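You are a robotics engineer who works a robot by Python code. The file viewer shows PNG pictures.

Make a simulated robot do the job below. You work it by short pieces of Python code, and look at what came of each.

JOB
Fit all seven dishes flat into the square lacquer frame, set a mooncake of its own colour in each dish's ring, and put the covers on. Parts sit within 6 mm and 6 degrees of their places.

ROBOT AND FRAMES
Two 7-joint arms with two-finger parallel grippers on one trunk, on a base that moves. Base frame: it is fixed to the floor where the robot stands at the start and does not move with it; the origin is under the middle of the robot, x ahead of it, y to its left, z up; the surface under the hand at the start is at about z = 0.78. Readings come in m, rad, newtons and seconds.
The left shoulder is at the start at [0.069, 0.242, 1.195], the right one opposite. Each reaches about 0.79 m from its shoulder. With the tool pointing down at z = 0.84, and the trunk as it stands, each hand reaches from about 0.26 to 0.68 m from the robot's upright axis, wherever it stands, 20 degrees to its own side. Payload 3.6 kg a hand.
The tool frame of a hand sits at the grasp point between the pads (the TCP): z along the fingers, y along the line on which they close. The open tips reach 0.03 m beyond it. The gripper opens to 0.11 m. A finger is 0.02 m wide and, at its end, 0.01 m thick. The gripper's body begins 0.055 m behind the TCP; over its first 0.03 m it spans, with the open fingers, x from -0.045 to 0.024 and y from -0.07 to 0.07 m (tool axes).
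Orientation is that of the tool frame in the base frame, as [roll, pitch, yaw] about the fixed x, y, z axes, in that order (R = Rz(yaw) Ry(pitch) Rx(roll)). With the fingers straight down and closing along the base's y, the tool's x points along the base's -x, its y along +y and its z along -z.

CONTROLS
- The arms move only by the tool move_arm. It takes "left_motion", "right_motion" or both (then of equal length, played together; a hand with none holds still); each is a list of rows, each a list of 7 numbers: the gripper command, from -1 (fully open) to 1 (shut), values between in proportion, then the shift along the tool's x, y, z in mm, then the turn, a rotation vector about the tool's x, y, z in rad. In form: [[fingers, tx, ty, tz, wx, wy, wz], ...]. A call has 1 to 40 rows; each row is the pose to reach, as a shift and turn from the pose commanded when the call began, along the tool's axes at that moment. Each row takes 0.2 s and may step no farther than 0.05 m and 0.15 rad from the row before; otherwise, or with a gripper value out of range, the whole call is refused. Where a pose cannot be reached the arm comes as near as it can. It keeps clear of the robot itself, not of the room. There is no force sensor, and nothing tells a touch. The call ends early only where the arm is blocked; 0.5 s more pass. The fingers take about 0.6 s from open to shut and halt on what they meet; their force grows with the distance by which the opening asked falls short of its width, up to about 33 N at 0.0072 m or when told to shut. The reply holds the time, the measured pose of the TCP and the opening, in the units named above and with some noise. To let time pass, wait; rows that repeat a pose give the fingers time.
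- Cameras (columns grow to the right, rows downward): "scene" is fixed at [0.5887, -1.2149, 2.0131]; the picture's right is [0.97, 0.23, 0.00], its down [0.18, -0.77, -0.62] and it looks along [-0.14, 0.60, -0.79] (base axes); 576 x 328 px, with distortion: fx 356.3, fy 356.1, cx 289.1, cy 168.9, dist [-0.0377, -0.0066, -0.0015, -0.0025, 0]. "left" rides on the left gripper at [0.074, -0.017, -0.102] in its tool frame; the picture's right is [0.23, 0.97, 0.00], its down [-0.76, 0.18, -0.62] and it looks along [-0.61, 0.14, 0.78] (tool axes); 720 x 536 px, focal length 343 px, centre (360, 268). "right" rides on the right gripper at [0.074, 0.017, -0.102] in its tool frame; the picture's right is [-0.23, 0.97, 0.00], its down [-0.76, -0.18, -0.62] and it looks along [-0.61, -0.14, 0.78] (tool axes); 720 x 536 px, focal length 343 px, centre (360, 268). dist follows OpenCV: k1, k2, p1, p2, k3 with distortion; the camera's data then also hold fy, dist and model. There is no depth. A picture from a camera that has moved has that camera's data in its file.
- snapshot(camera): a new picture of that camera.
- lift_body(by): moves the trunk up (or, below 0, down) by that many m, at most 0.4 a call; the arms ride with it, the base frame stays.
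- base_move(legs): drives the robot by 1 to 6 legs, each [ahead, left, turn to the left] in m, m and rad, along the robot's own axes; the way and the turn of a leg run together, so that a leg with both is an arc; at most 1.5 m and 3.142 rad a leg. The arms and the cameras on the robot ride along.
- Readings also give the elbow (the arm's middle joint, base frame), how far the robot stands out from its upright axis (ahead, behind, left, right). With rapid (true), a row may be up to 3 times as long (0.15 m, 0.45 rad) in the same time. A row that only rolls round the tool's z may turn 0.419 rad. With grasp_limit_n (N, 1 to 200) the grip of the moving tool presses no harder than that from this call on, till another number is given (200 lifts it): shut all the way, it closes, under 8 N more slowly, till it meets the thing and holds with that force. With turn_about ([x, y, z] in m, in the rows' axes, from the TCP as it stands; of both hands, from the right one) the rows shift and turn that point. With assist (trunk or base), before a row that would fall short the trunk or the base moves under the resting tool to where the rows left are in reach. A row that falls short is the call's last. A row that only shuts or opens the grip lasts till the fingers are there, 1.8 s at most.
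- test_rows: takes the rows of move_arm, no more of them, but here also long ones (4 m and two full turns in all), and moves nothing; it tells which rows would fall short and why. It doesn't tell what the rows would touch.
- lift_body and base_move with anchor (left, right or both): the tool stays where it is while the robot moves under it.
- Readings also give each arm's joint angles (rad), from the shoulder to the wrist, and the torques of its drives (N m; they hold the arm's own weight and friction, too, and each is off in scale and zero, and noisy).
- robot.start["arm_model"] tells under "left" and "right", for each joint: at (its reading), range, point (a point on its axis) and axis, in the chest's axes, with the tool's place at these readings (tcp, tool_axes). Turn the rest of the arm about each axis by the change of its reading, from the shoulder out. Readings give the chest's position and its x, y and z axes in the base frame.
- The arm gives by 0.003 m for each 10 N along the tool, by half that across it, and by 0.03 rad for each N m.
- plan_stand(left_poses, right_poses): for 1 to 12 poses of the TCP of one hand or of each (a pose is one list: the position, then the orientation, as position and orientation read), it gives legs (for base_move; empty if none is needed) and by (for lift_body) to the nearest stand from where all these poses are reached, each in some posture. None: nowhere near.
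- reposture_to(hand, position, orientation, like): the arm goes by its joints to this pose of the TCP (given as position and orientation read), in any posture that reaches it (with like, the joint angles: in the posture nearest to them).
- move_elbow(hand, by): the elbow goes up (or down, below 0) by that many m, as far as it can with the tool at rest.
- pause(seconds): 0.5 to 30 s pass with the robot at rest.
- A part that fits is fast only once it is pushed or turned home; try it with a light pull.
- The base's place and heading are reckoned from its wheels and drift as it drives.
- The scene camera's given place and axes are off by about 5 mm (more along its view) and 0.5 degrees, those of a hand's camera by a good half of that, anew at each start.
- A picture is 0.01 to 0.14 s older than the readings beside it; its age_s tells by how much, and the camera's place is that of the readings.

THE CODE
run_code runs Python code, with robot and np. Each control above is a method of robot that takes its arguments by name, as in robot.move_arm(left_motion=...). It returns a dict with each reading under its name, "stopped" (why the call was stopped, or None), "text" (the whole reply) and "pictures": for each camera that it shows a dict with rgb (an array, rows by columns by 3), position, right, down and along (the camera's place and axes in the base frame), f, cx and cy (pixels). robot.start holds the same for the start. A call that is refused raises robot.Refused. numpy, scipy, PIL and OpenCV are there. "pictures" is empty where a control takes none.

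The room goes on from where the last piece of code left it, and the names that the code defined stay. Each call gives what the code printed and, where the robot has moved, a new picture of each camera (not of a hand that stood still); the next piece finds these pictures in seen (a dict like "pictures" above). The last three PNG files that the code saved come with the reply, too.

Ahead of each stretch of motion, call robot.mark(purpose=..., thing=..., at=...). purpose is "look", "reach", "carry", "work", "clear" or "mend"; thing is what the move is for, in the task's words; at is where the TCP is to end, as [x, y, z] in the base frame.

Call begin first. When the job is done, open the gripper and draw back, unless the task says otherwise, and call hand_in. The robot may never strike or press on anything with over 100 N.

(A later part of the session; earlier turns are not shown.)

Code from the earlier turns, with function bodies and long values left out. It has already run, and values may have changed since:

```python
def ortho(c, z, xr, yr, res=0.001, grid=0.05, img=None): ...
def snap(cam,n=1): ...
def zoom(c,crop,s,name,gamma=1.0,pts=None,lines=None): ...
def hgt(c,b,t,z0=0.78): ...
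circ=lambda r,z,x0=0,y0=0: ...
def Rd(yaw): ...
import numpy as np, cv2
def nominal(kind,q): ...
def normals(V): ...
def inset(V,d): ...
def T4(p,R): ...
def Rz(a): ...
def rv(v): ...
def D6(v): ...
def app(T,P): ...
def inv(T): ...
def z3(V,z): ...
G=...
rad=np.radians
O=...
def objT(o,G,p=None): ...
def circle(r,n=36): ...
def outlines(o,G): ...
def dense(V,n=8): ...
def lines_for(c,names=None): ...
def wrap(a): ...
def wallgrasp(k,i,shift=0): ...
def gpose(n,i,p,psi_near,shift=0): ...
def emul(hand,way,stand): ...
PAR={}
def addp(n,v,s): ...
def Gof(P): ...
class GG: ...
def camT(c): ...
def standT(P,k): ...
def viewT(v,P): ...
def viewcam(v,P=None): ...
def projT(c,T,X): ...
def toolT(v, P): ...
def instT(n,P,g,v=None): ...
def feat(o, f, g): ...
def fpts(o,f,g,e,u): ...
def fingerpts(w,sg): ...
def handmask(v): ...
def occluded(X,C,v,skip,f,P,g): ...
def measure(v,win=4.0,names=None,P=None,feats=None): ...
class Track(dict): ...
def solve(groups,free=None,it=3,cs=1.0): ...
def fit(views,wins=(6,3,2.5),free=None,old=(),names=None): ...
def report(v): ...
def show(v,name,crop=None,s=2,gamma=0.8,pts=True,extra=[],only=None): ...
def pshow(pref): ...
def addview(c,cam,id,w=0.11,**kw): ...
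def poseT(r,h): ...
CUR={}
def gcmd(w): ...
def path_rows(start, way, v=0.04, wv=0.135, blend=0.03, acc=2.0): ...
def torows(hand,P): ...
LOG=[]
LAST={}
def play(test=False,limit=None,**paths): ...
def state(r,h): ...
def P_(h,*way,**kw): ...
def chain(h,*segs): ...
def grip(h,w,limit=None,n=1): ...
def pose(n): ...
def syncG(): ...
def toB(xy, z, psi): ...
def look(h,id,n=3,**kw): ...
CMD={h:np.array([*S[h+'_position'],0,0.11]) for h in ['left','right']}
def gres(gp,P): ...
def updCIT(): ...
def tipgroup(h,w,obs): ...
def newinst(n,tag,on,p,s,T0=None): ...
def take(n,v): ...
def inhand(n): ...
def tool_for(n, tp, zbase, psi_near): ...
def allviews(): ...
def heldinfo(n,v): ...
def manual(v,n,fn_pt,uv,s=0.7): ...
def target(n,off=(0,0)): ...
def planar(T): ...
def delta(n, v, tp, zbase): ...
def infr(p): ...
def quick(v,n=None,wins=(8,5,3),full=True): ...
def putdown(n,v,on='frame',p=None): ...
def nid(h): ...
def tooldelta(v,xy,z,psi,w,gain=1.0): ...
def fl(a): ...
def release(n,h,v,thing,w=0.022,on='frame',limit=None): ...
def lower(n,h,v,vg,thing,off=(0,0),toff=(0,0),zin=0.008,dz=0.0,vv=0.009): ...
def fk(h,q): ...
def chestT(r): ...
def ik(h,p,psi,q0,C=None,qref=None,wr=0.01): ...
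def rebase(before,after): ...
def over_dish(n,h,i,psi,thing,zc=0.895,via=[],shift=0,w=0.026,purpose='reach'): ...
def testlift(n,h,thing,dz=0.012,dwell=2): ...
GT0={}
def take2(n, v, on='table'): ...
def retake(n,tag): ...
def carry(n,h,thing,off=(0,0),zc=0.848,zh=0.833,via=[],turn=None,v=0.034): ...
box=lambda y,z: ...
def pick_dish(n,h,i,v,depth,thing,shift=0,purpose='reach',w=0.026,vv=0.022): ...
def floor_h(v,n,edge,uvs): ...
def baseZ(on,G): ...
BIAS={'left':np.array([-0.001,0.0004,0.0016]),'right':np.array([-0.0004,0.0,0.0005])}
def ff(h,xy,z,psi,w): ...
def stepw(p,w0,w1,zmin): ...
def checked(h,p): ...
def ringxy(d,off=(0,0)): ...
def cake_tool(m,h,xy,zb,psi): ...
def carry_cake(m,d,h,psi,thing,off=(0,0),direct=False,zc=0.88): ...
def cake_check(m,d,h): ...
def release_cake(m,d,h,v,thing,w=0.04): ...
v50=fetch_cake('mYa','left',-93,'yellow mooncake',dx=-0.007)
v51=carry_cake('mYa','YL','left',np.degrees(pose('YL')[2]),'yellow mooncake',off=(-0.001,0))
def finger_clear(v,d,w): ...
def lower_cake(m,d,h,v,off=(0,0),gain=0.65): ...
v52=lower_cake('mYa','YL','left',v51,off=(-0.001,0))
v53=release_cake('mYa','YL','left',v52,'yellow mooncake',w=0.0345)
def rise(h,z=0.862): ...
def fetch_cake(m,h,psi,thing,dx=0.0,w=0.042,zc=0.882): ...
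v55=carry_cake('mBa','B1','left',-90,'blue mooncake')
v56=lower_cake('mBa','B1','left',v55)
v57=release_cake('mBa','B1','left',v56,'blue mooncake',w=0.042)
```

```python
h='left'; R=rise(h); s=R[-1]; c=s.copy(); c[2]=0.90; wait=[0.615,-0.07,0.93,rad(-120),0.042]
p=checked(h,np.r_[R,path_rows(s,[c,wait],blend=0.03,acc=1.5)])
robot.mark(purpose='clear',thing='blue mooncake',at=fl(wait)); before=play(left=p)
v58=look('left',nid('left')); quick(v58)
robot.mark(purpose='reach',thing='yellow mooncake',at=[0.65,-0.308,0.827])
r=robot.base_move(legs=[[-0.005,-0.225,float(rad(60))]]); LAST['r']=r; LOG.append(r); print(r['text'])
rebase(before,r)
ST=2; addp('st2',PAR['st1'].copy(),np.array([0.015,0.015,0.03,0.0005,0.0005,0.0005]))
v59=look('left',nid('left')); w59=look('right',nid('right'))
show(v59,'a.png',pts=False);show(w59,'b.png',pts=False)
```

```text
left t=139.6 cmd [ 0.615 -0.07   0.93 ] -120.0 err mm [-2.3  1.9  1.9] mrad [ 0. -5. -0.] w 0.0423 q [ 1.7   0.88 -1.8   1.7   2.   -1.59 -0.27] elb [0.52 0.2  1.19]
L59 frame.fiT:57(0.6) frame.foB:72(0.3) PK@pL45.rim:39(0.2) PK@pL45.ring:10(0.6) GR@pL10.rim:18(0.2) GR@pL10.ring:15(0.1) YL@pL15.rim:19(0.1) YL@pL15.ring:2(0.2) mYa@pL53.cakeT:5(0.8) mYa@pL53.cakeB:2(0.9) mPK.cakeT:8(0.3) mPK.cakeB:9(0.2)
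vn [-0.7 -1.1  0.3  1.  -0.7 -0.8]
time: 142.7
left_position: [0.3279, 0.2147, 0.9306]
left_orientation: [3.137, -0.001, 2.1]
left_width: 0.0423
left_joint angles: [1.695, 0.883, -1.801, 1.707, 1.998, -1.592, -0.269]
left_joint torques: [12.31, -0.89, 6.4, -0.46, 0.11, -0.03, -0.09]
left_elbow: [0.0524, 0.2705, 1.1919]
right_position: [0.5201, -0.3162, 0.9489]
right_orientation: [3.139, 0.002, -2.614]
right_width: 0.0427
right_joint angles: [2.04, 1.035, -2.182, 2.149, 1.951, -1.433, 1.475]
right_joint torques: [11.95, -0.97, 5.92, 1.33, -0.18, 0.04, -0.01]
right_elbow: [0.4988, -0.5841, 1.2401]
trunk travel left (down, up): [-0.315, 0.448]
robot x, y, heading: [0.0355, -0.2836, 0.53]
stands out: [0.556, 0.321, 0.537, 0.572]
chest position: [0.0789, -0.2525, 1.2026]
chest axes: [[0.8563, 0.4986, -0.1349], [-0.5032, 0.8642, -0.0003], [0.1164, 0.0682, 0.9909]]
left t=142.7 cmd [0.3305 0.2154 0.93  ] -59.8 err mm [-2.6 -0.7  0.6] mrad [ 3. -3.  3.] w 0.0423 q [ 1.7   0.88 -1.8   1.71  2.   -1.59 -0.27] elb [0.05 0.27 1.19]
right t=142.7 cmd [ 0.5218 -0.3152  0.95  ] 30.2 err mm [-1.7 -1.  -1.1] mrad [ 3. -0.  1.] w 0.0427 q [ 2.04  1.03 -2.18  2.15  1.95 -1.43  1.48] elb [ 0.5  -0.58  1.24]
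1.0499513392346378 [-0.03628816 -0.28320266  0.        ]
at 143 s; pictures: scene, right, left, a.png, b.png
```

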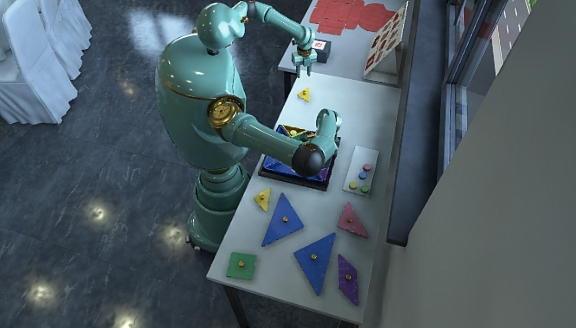

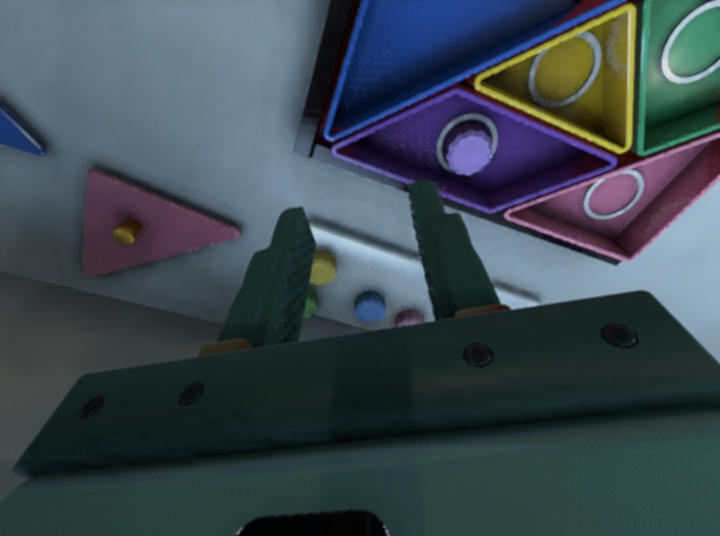

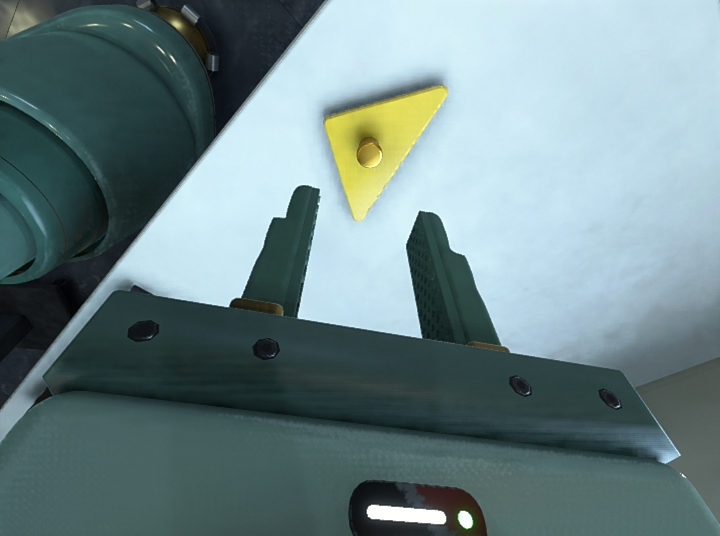

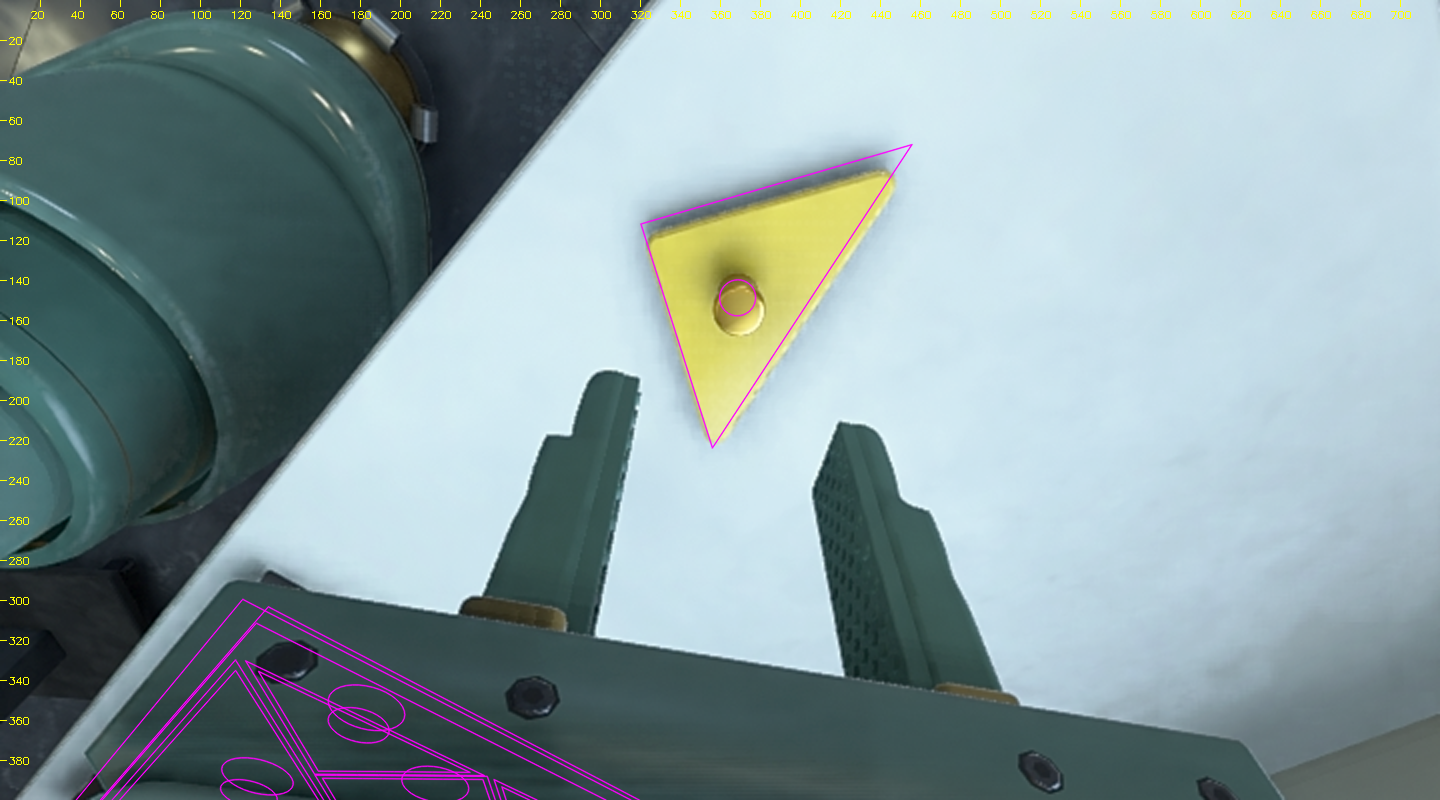

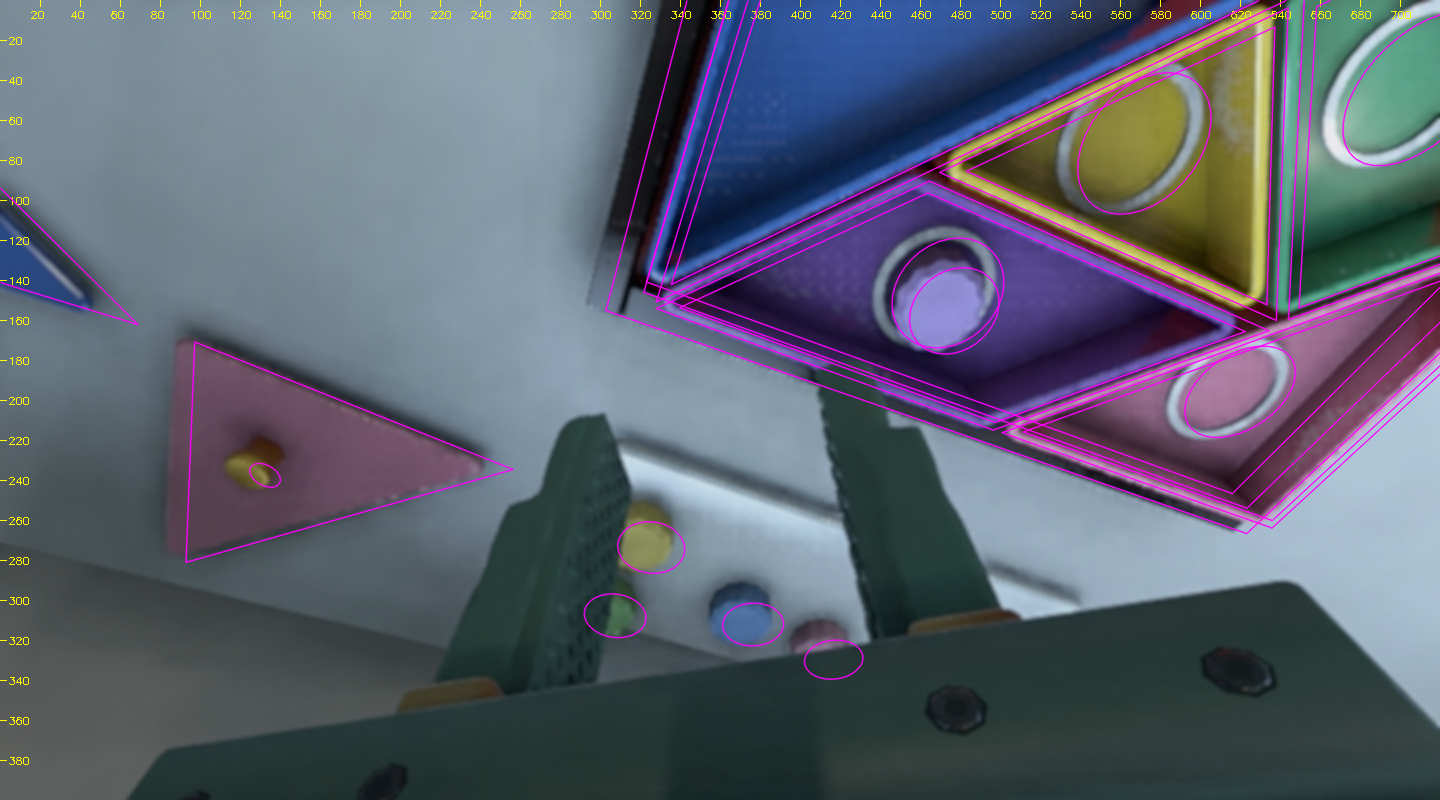

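```python
def ptgroup(v,n,pt,uv,s=1.0):
    def fn(P):
        g=GG(P); return ((projT(v['c'],viewT(v,P),app(instT(CUR_[n],P,g,v),np.array([pt])))-uv)/s).ravel()
    return dict(fn=fn)
CUR_=dict(CUR)
gs=[ptgroup(w59,'PU',[0,0,G['hf']],(467,144)),ptgroup(w59,'YR',[0,0,G['hf']],(565,69)),ptgroup(w59,'PK',[0,0,G['hf']],(614,195)),ptgroup(v59,'cYL',[0,0,0.025],(369.5,154))]
solve(gs,lambda k:k=='st2'); print(PAR['st2'])
fit([v59,w59],wins=(4,3),free=lambda k:k in('st2','vn.'+v59['id'],'vn.'+w59['id'],'o.cPK'))
fit([v59,w59],wins=(3,),old=[x for x in allviews() if x is not v59 and x is not w59]); report(v59); report(w59); pshow('st2'); pshow('he'); pshow('G.')
print(PAR['vn.'+v59['id']]*1000,PAR['vn.'+w59['id']]*1000)
show(w59,'b.png')
```

```text
[-0.00132766  0.00080675  0.00444972  0.00002825 -0.00020487 -0.0010936 ]
L60 cYL.covT:33(0.1) cYL.covB:13(0.2) cYL.knobT:7(0.2) cYL.knobB:6(0.8)
R61 frame.foT:51(0.5) B2@pL25.rim:44(0.2) PK@pL45.rim:56(0.2) PK@pL45.ring:19(0.1) GR@pL10.rim:19(0.3) GR@pL10.ring:15(0.1) PU@pL38.rim:52(0.3) PU@pL38.ring:17(0.3) YR@pR32.rim:43(0.3) YR@pR32.ring:19(0.1) cB2.covT:5(0.2) cB2.covB:5(2.3) cPK.covT:53(0.3) cPK.covB:21(0.9) cPK.knobT:6(0.5) cPK.knobB:6(1.1) mPU@pL49.cakeT:13(0.6) mPU@pL49.cakeB:8(1.3) mPK.cakeB:11(0.2) mBb.cakeT:12(0.3) mBb.cakeB:12(0.3) mYb.cakeT:5(0.5) mYb.cakeB:5(0.1)
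st2 [-2.   3.1  0.4 -0.8  0.1 -0.6] +- [0.7 0.9 1.3 0.4 0.5 0.5]

he.scene [11.  -2.2 21.1 -1.3 -3.1 -1.1] +- [2.7 2.3 1.7 1.5 1.8 1.2]
he.left [-2.5  0.1 -3.7  0.2  2.9 -4.6] +- [0.1 0.2 0.2 0.4 0.4 0.5]
he.right [ 0.5  0.4  4.2  2.2  1.  -7.7] +- [0.2 0.2 0.3 0.8 0.7 0.7]

q 67.47(0.06); d 2.59(0.04); t 3.00(0.00); H 29.26(0.11); hf 5.90(0.11); rr 19.87(0.01); zt 782.36(0.27); Fi 137.38(0.08); Fw 11.07(0.05); Fh 23.02(0.14); Ff 12.01(0.12); cd 1.36(0.07); ch 6.90(0.21); kr 5.99(0.11); kh 18.13(0.27); mr 15.39(0.05); mh 14.45(0.13); tray 9.50(0.18); ct 1.55(0.24); plug 4.00(2.00); kR 8.62(0.17); 
[-0.62507545  0.06301918  0.29682793 -0.16441427 -0.93783482 -0.61655713] [ 0.49071645 -0.00793658  0.74327299  0.03388153  1.39282518  3.21617427]
at 143 s; pictures: b.png
```

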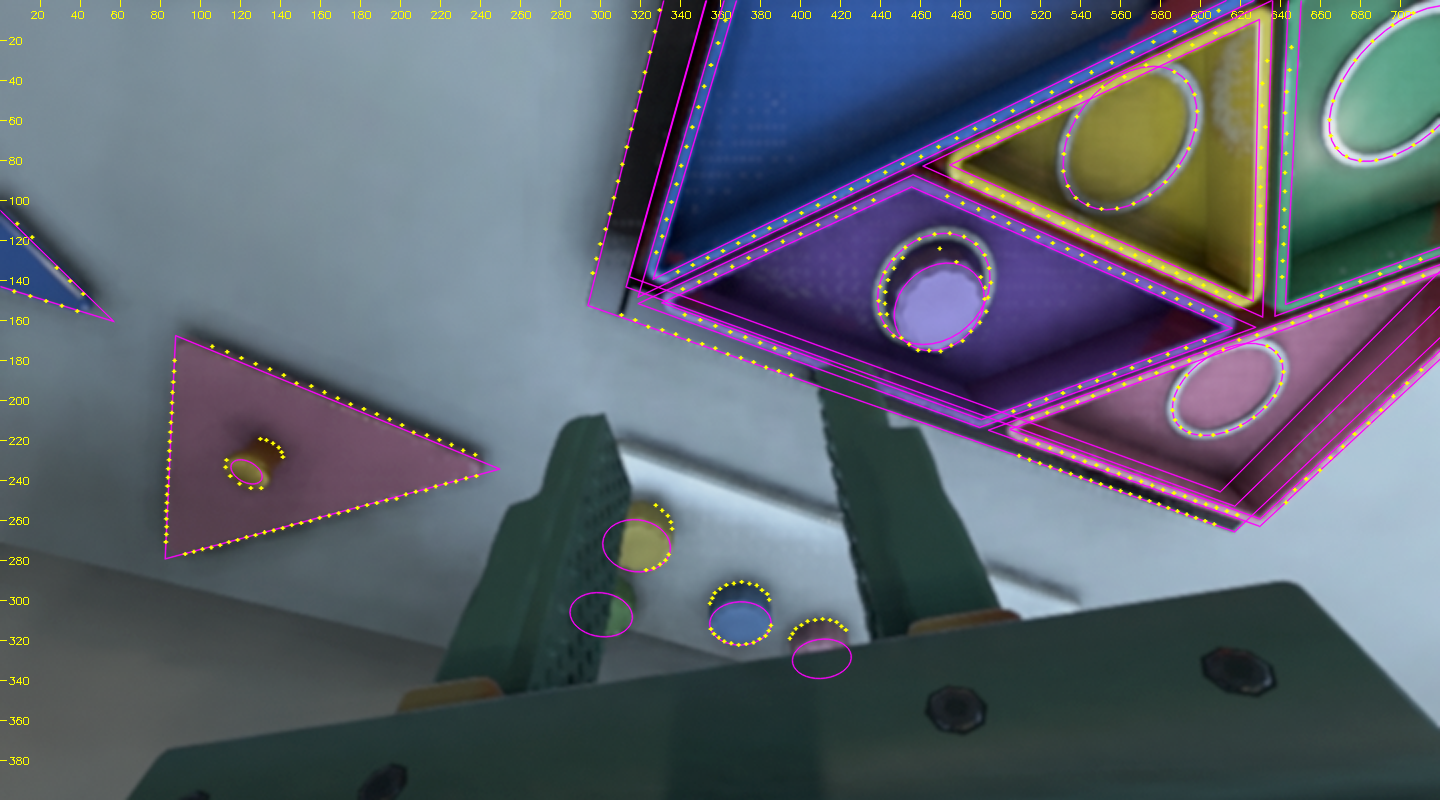

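```python
BIAS['right']=np.array([-0.001,-0.0005,-0.0003])
psY=np.degrees(wrap(pose('YR')[2]-np.pi))
w60=fetch_cake('mYb','right',psY,'yellow mooncake',dx=0.007)
show(w60,'a.png',(200,100,560,360),4,gamma=0.7)
assert 0.004<GT0['mYb'][0,3]<0.0088
w61=carry_cake('mYb','YR','right',psY,'yellow mooncake',off=(-0.001,0))
print('finger clearance to walls',finger_clear(w61,'YR',0.0345)); pshow('st2')
show(w61,'b.png',gamma=0.7)
```

```text
right t=144.9 cmd [ 0.6606 -0.3126  0.8271] -2.8 err mm [ 0.1  0.6 -0.6] mrad [-0.  0.  3.] w 0.0427 q [ 1.66  0.8  -2.13  1.39  1.97 -1.16  1.46] elb [ 0.53 -0.51  1.17]
right t=147.0 cmd [ 0.6606 -0.3126  0.8271] -2.8 err mm [ 0.1  1.1 -1. ] mrad [-1.  2.  1.] w 0.0305 q [ 1.69  0.8  -2.16  1.4   1.99 -1.15  1.46] elb [ 0.52 -0.51  1.17]
R62 cPK.covT:10(1.1) cPK.covB:44(0.6) cPK.knobT:6(0.3) cPK.knobB:6(2.4) mPK.cakeT:13(0.7) mPK.cakeB:11(0.6) mBb.cakeT:8(0.6) mBb.cakeB:7(0.7) mYb@gR62.cakeT:6(0.3) mYb@gR62.cakeB:9(0.5) mGR.cakeT:12(0.4) mGR.cakeB:10(0.4)
vn [-0.4 -0.1 -0.1  1.7  1.6  3.6]
in hand [0.0083 0.0001 0.0356]
right t=149.7 cmd [ 0.459  -0.2011  0.8705] -2.8 err mm [-1.1 -1.  -1.7] mrad [2. 1. 1.] w 0.03 q [ 1.79  0.57 -2.15  2.    1.74 -1.24  2.37] elb [ 0.53 -0.44  1.21]
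R63 B1@pL5.rim:7(0.4) B2@pL25.rim:54(0.4) B2@pL25.ring:24(0.3) PK@pL45.rim:46(0.3) PK@pL45.ring:19(0.1) GR@pL10.rim:29(0.8) GR@pL10.ring:15(0.2) PU@pL38.rim:6(0.3) PU@pL38.ring:6(0.6) YR@pR32.rim:25(0.8) YR@pR32.ring:12(0.5) mPU@pL49.cakeT:4(1.0) mPU@pL49.cakeB:4(1.6) mYb@hR63.cakeT:6(0.5) mYb@hR63.cakeB:6(1.1)
vn [ 0.2  0.2 -0.4 -0.  -1.  -0.9]
mYb off ring (dish axes) mm [-2.6 -0.7] above floor 37.6 slip [ 0.  -0.2 -0.1]
finger clearance to walls [5.3 2.6 4.1]
st2 [-2.1  3.5 -0.2 -0.7  0.3 -0.5] +- [0.6 0.7 1.  0.4 0.5 0.4]
at 150 s; pictures: scene, right, a.png, b.png
```

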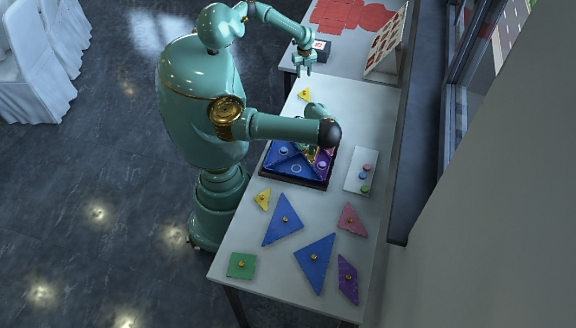

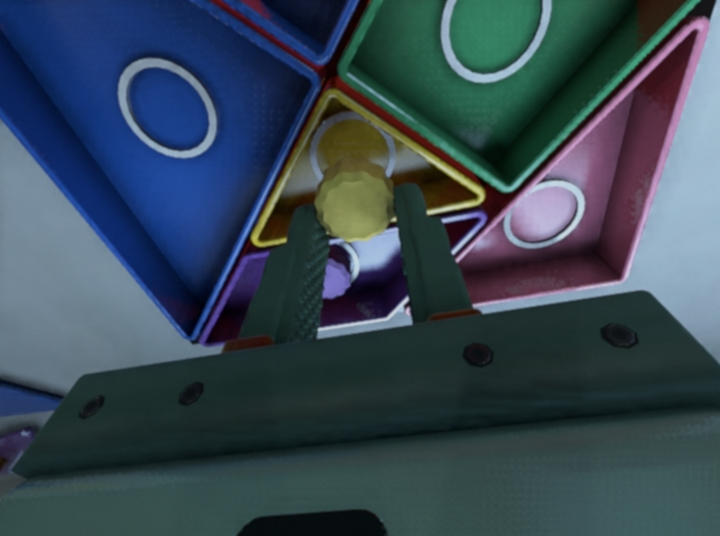

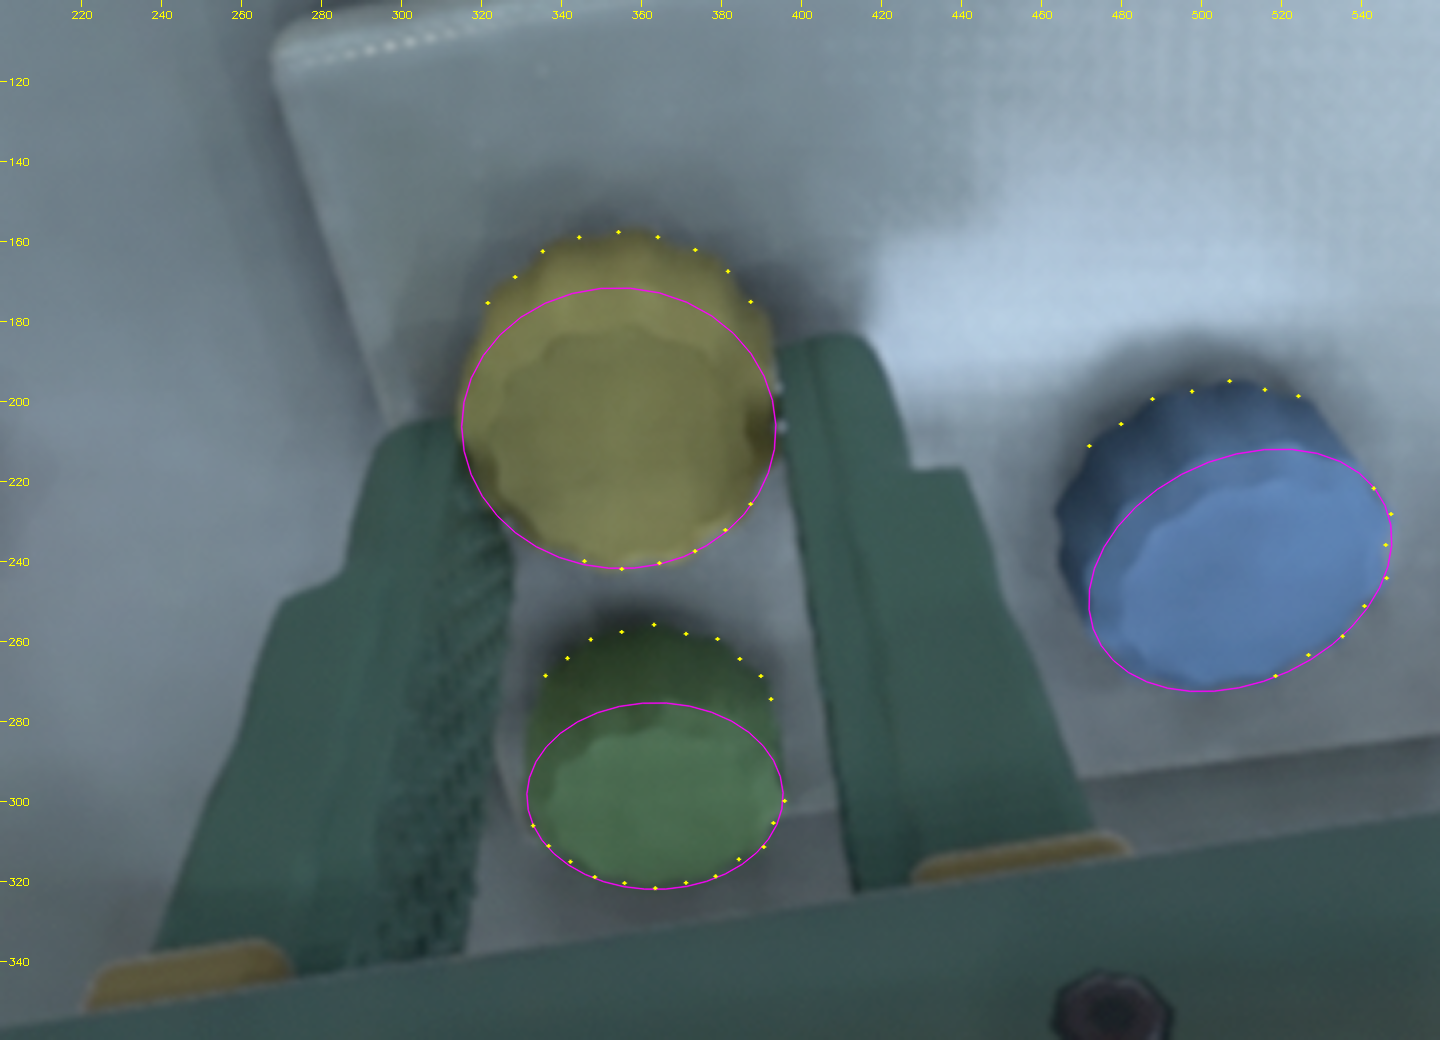

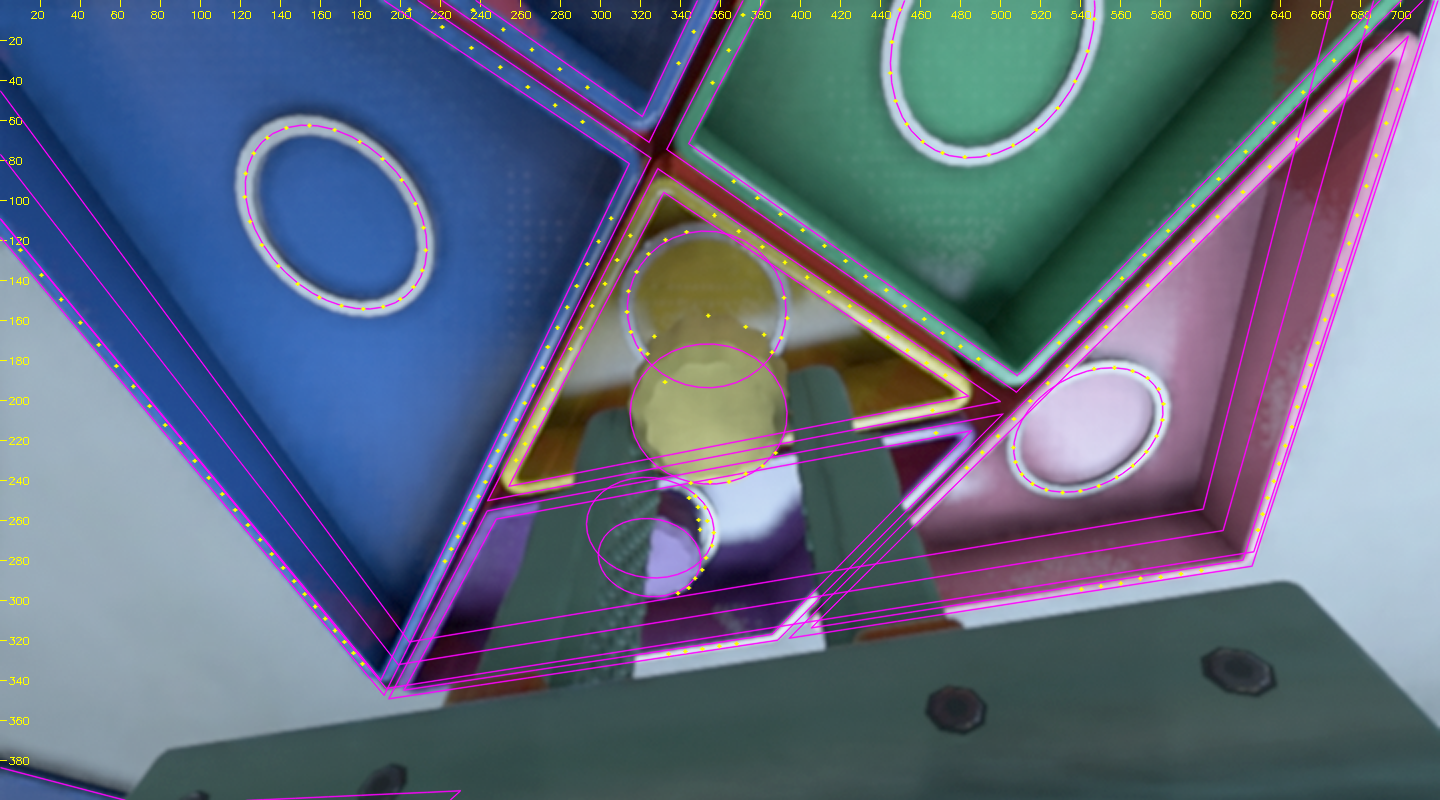

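```python
w62=lower_cake('mYb','YR','right',w61,off=(-0.0003,0),gain=0.8)
print(finger_clear(w62,'YR',0.0345))
w63=release_cake('mYb','YR','right',w62,'yellow mooncake',w=0.0345)
zoom(w63['c'],(220,90,500,290),5,'a.png',0.7)
```

```text
shift mm [ -2.4  -0.6 -37.6] turn deg 0.00
right t=151.1 cmd [ 0.4571 -0.2016  0.8329] -2.8 err mm [-1.9 -0.6 -0.7] mrad [4. 1. 1.] w 0.03 q [ 1.7   0.55 -2.17  1.94  1.65 -1.19  2.37] elb [ 0.53 -0.43  1.18]
R64 B1@pL5.rim:9(0.7) B2@pL25.rim:33(0.3) B2@pL25.ring:24(0.3) PK@pL45.rim:18(0.2) PK@pL45.ring:15(0.1) GR@pL10.rim:25(1.2) GR@pL10.ring:15(0.4) PU@pL38.rim:5(0.2) PU@pL38.ring:5(0.3) YR@pR32.rim:17(1.1) YR@pR32.ring:6(1.1) mPU@pL49.cakeB:3(0.8) mYb@hR64.cakeT:5(1.2) mYb@hR64.cakeB:5(0.4)
vn [-0.6  0.5  0.9 -0.7 -0.5 -0.4]
mYb off ring (dish axes) mm [-0.6 -0.5] above floor 0.6 slip [0.2 0.2 0.2]
[3.3 4.8 3. ]
right t=151.9 cmd [ 0.4571 -0.2016  0.8329] -2.8 err mm [-2.3 -0.3 -0.7] mrad [4. 1. 1.] w 0.0342 q [ 1.7   0.54 -2.17  1.94  1.65 -1.19  2.37] elb [ 0.53 -0.43  1.18]
R65 B1@pL5.rim:9(0.7) B2@pL25.rim:32(0.3) B2@pL25.ring:24(0.2) PK@pL45.rim:17(0.3) PK@pL45.ring:15(0.1) GR@pL10.rim:25(1.1) GR@pL10.ring:16(0.4) PU@pL38.rim:6(0.1) PU@pL38.ring:5(0.3) YR@pR32.rim:14(0.8) YR@pR32.ring:5(1.0) mPU@pL49.cakeB:3(0.8) mYb@pR64.cakeT:8(0.7) mYb@pR64.cakeB:6(0.5)
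vn [-0.5  0.4  0.8 -0.6 -0.4 -0.4]
mYb set off ring mm [-0.8 -0.3]
at 152 s; pictures: scene, right, a.png
```

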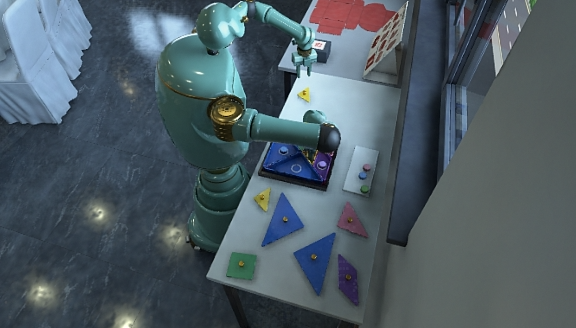

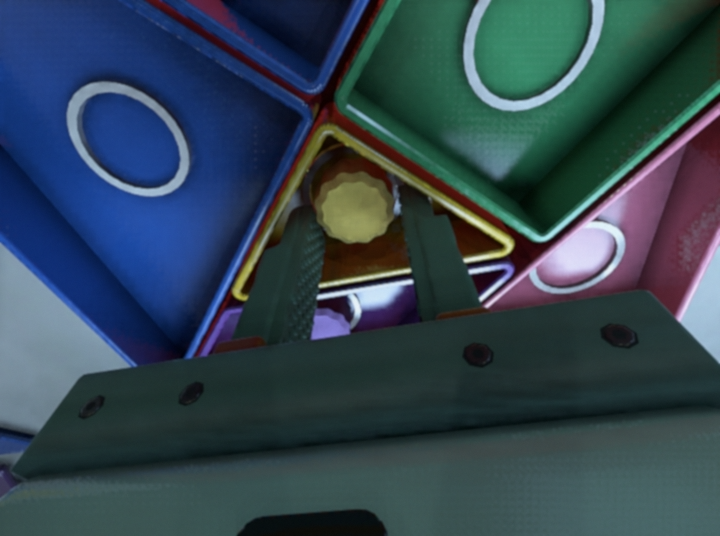

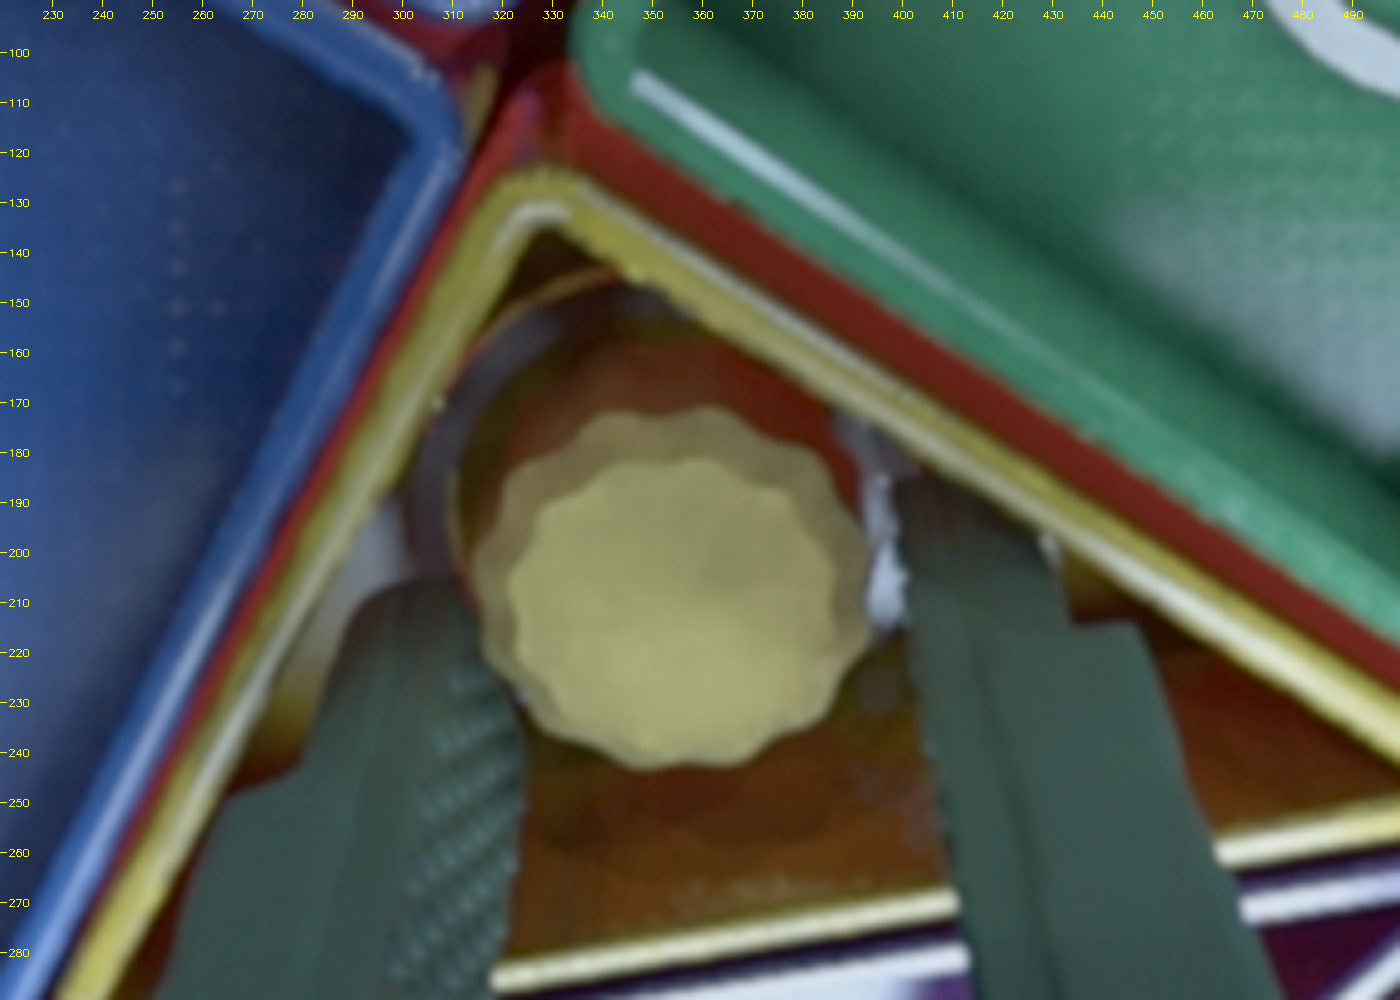

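```python
BIAS['right']=np.array([-0.0002,0.0,-0.0003])
w64=fetch_cake('mGR','right',30,'green mooncake')
w65=carry_cake('mGR','GR','right',55,'green mooncake')
w66=lower_cake('mGR','GR','right',w65)
w67=release_cake('mGR','GR','right',w66,'green mooncake',w=0.042)
show(w65,'a.png',gamma=0.7);zoom(w67['c'],(220,110,500,310),5,'b.png',0.7)
```

```text
right t=155.3 cmd [ 0.7008 -0.319   0.8271] 30.0 err mm [-1.1 -0.5 -0.8] mrad [-0. -3.  1.] w 0.042 q [ 1.56  0.77 -1.97  1.17  2.02 -1.26  0.75] elb [ 0.52 -0.51  1.15]
right t=156.6 cmd [ 0.7008 -0.319   0.8271] 30.0 err mm [-1.  -0.3 -0.8] mrad [-2.  0.  0.] w 0.0307 q [ 1.56  0.77 -1.97  1.16  2.02 -1.26  0.75] elb [ 0.52 -0.5   1.15]
R66 cPK.covB:15(0.2) mPK.cakeT:3(1.2) mPK.cakeB:11(0.6) mBb.cakeT:9(1.0) mBb.cakeB:9(0.7) mGR@gR66.cakeT:7(0.6) mGR@gR66.cakeB:8(0.9)
vn [ 0.8 -0.2 -0.9  0.2  1.   0.1]
in hand [0.0009 0.0001 0.0362]
right t=160.1 cmd [ 0.412  -0.1296  0.8712] 55.0 err mm [-1.5  0.4 -0.9] mrad [ 5. -0.  2.] w 0.0307 q [ 1.72  0.33 -2.04  1.89  1.79 -1.33  1.53] elb [ 0.52 -0.37  1.19]
R67 B1@pL5.rim:36(0.4) B2@pL25.rim:16(0.6) PK@pL45.rim:30(0.3) GR@pL10.rim:36(0.3) GR@pL10.ring:16(0.4) PU@pL38.rim:37(0.2) PU@pL38.ring:6(0.3) YL@pL15.rim:35(0.8) YL@pL15.ring:4(0.3) YR@pR32.rim:42(0.4) YR@pR32.ring:4(0.6) mPU@pL49.cakeT:12(0.6) mPU@pL49.cakeB:2(0.2) mYa@pL53.cakeT:10(0.8) mYa@pL53.cakeB:4(0.2) mPK.cakeT:4(0.1) mPK.cakeB:12(0.2) mBb.cakeB:6(0.3) mYb@pR64.cakeT:13(0.7) mYb@pR64.cakeB:3(0.6) mGR@hR67.cakeT:7(1.1) mGR@hR67.cakeB:8(1.0)
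vn [ 0.1 -0.6 -1.1 -0.3  1.1 -0.5]
mGR off ring (dish axes) mm [-1.7  0.7] above floor 37.7 slip [0.3 0.3 0.2]
shift mm [  0.6  -1.7 -37.7] turn deg 0.00
right t=161.6 cmd [ 0.4124 -0.1307  0.8335] 55.0 err mm [-2.1  0.6 -0.8] mrad [ 5. -0.  2.] w 0.0307 q [ 1.63  0.32 -2.06  1.83  1.7  -1.28  1.51] elb [ 0.51 -0.36  1.16]
R68 B1@pL5.rim:28(0.3) B2@pL25.rim:10(1.2) PK@pL45.rim:13(0.1) GR@pL10.rim:32(0.2) GR@pL10.ring:8(0.2) PU@pL38.rim:25(0.1) PU@pL38.ring:2(0.3) YL@pL15.rim:27(1.2) YL@pL15.ring:4(0.5) YR@pR32.rim:31(0.2) YR@pR32.ring:3(0.1) mPU@pL49.cakeT:4(0.8) mYa@pL53.cakeT:14(0.7) mYa@pL53.cakeB:4(0.4) mYb@pR64.cakeT:13(0.7) mYb@pR64.cakeB:3(0.3) mGR@hR68.cakeT:7(0.9) mGR@hR68.cakeB:7(0.8)
vn [-0.1  0.8 -0.4 -0.6  0.1  1.2]
mGR off ring (dish axes) mm [-0.4  0.5] above floor -0.2 slip [-0.1 -0.1  0.1]
right t=162.2 cmd [ 0.4124 -0.1307  0.8335] 55.0 err mm [-1.7  0.9 -0.3] mrad [ 5. -0.  2.] w 0.0415 q [ 1.63  0.32 -2.06  1.82  1.71 -1.28  1.5 ] elb [ 0.52 -0.36  1.16]
R69 B1@pL5.rim:28(0.4) B2@pL25.rim:10(1.0) PK@pL45.rim:13(0.1) GR@pL10.rim:31(0.2) GR@pL10.ring:10(0.1) PU@pL38.rim:23(0.1) PU@pL38.ring:2(0.2) YL@pL15.rim:25(1.2) YL@pL15.ring:4(0.6) YR@pR32.rim:29(0.3) YR@pR32.ring:3(0.3) mPU@pL49.cakeT:4(0.6) mYa@pL53.cakeT:14(0.7) mYa@pL53.cakeB:4(0.9) mYb@pR64.cakeT:13(0.7) mYb@pR64.cakeB:3(0.2) mGR@pR68.cakeT:14(0.7) mGR@pR68.cakeB:8(2.2)
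vn [ 0.2 -0.1 -0.   0.1 -0.5  1.4]
mGR set off ring mm [-0.8 -0.3]
at 162 s; pictures: scene, right, a.png, b.png
```

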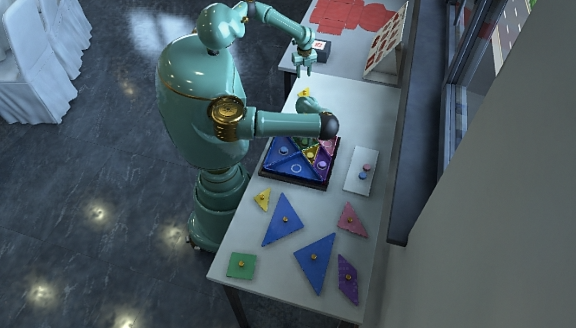

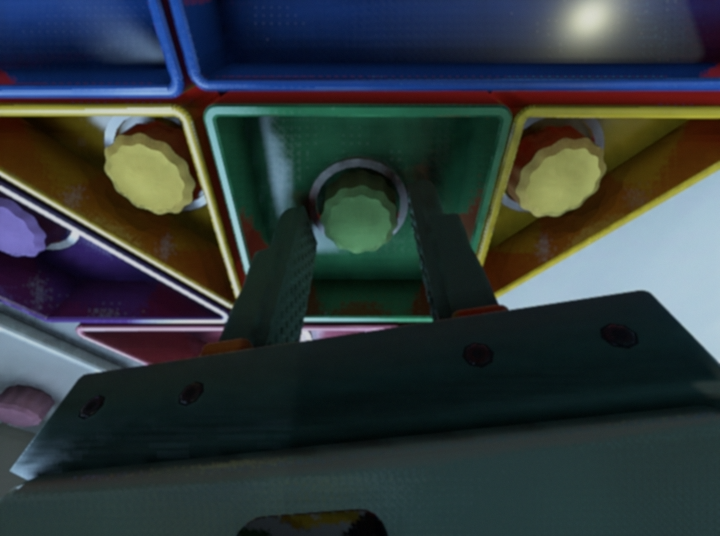

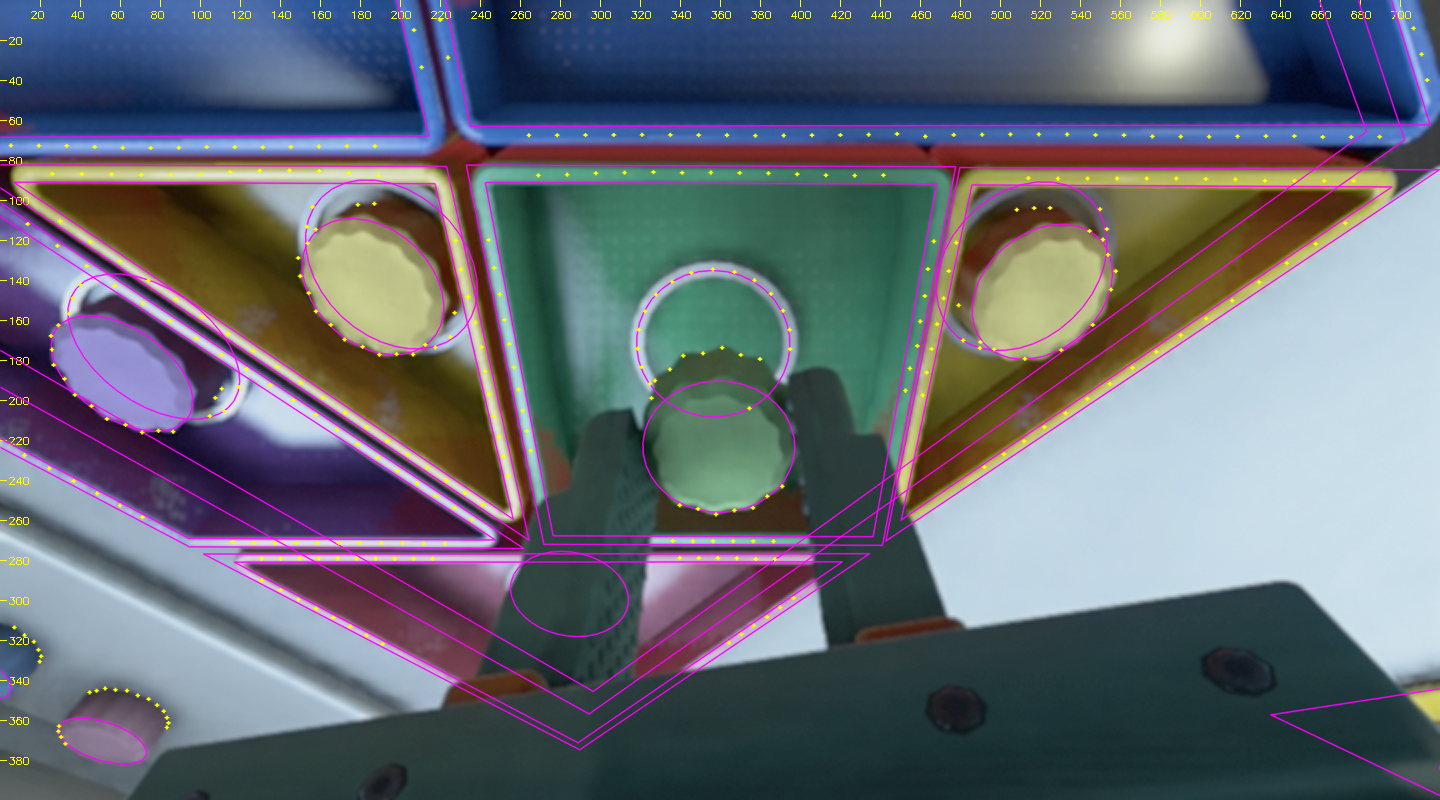

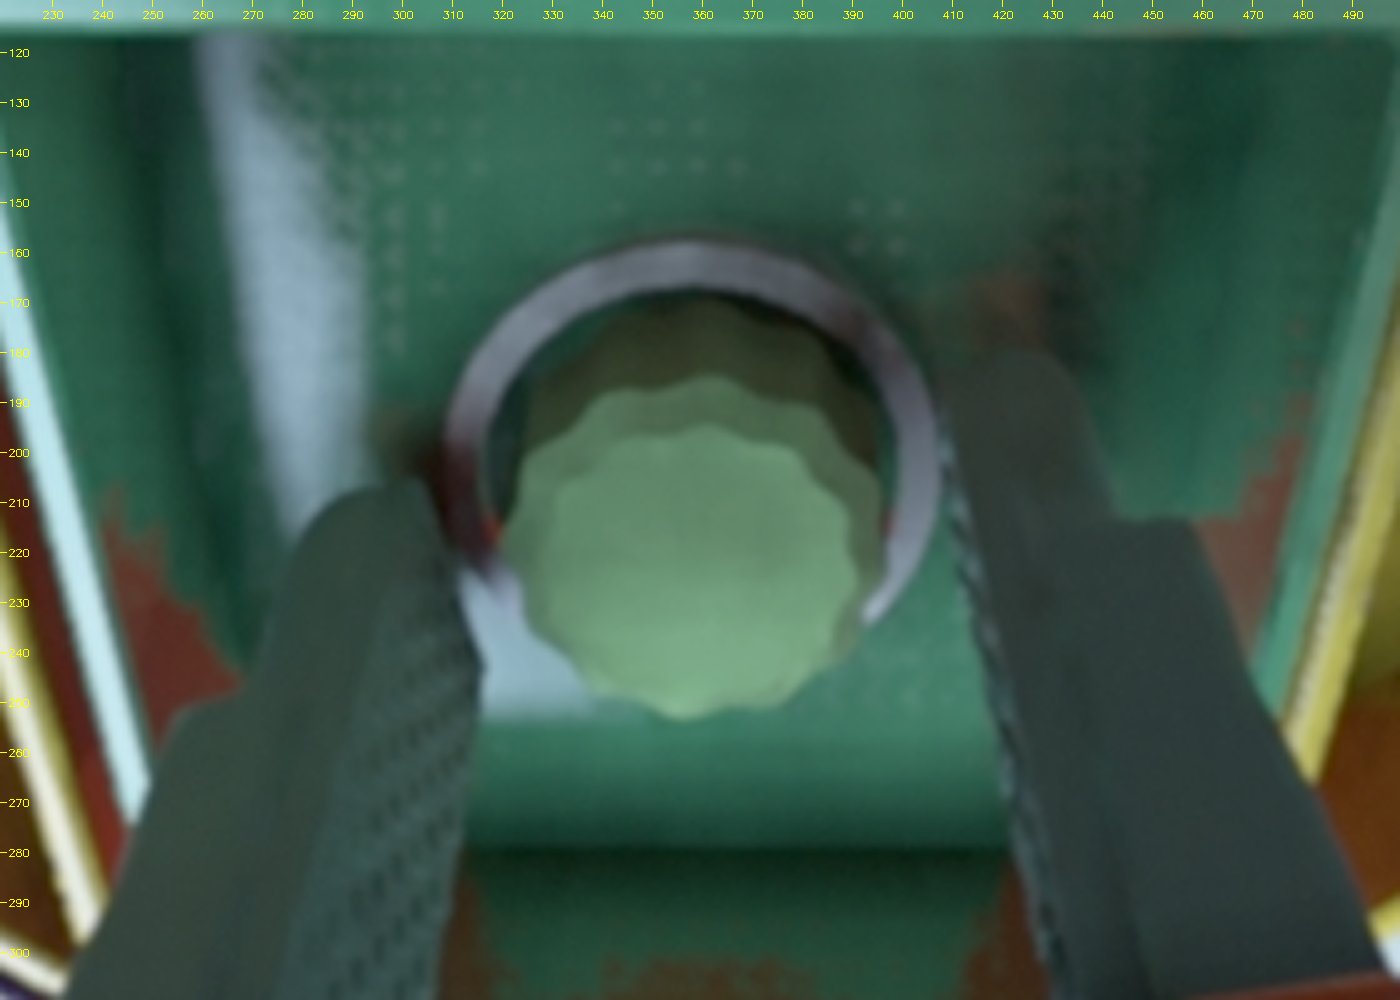

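```python
newinst('YL','b','frame',pose('YL'),np.array([.0015,.0015,.015]))
for x in (w65,w66,w67):
    x['inst']=[CUR['YL'] if k.startswith('YL@') else k for k in x['inst']]
fit([w65,w66,w67],wins=(3,3),old=[x for x in allviews() if not any(x is y for y in (w65,w66,w67))]); print(infr(pose('YL')).round(1),infr(PAR['o.YL@pL15']).round(1))
BIAS['right']=np.array([-0.0008,0.0002,-0.0003])
w68=fetch_cake('mBb','right',60,'blue mooncake')
w69=carry_cake('mBb','B2','right',70,'blue mooncake')
w70=lower_cake('mBb','B2','right',w69)
w71=release_cake('mBb','B2','right',w70,'blue mooncake',w=0.042)
show(w69,'a.png',gamma=0.7);zoom(w71['c'],(220,110,500,310),5,'b.png',0.7)
```

```text
[-66.7 107.3 -90.7] [-66.8 107.6 -90.2]
right t=165.9 cmd [ 0.6869 -0.2515  0.8266] 60.0 err mm [-2.5  1.1 -1.2] mrad [-0.  2. -2.] w 0.0415 q [ 1.52  0.62 -1.9   1.1   2.   -1.32  0.35] elb [ 0.52 -0.46  1.14]
right t=167.2 cmd [ 0.6869 -0.2515  0.8266] 60.0 err mm [0.3 1.7 0.9] mrad [-2.  3.  1.] w 0.0307 q [ 1.52  0.62 -1.9   1.1   2.   -1.32  0.34] elb [ 0.53 -0.46  1.14]
R70 frame.foB:8(0.7) mPK.cakeT:4(0.4) mPK.cakeB:5(0.8) mBb@gR70.cakeT:7(0.7) mBb@gR70.cakeB:8(1.0)
vn [ 0.9 -0.5 -1.2  1.   1.7  0.3]
in hand [0.0024 0.0001 0.0359]
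right t=170.4 cmd [ 0.407  -0.2748  0.8706] 70.0 err mm [-2.6  1.  -0. ] mrad [-2.  1.  1.] w 0.0307 q [ 1.68  0.79 -2.1   2.32  1.56 -1.41  1.32] elb [ 0.53 -0.51  1.18]
R71 frame.foT:30(0.6) B1@pL5.rim:42(0.3) B1@pL5.ring:16(0.3) B2@pL25.rim:66(0.1) B2@pL25.ring:16(0.3) PU@pL38.rim:24(0.2) YR@pR32.rim:6(0.2) YR@pR32.ring:4(0.3) mBa@pL57.cakeT:13(0.3) mBa@pL57.cakeB:10(1.3) mBb@hR71.cakeT:7(1.1) mBb@hR71.cakeB:8(0.8) mYb@pR64.cakeT:11(0.3)
vn [-0.9  0.6 -0.3 -1.1 -0.3  2.3]
mBb off ring (dish axes) mm [ 2.5 -0.5] above floor 38.0 slip [0.2 0.2 0.2]
shift mm [ -0.6  -2.5 -38. ] turn deg 0.00
right t=171.9 cmd [ 0.4066 -0.2764  0.8326] 70.0 err mm [-1.1  1.2  0.5] mrad [-2.  1.  1.] w 0.0307 q [ 1.57  0.77 -2.12  2.24  1.45 -1.36  1.3 ] elb [ 0.52 -0.5   1.15]
R72 frame.fiT:30(0.5) frame.foT:29(1.0) B1@pL5.rim:15(0.8) B1@pL5.ring:16(0.1) B2@pL25.rim:59(0.4) B2@pL25.ring:9(0.3) PU@pL38.rim:20(0.9) mBa@pL57.cakeT:6(0.3) mBa@pL57.cakeB:10(0.6) mBb@hR72.cakeT:7(1.2) mBb@hR72.cakeB:5(1.2)
vn [-0.5  0.3  0.5 -1.2 -1.6  1.8]
mBb off ring (dish axes) mm [ 0.8 -0.9] above floor -0.5 slip [-0.  -0.1  0.1]
right t=172.5 cmd [ 0.4066 -0.2764  0.8326] 70.0 err mm [-1.   1.5  0.5] mrad [-2.  1.  1.] w 0.0416 q [ 1.57  0.77 -2.12  2.24  1.45 -1.36  1.3 ] elb [ 0.52 -0.5   1.15]
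R73 frame.fiT:31(0.6) frame.foT:29(0.8) B1@pL5.rim:14(0.9) B1@pL5.ring:13(0.1) B2@pL25.rim:58(0.3) B2@pL25.ring:9(0.3) PU@pL38.rim:19(0.9) mBa@pL57.cakeT:6(0.5) mBa@pL57.cakeB:10(0.5) mBb@pR72.cakeT:14(0.2) mBb@pR72.cakeB:10(0.6)
vn [-0.4  0.3  0.5 -0.8 -1.7  1.7]
mBb set off ring mm [ 0.4 -0.3]
at 173 s; pictures: scene, right, a.png, b.png
```

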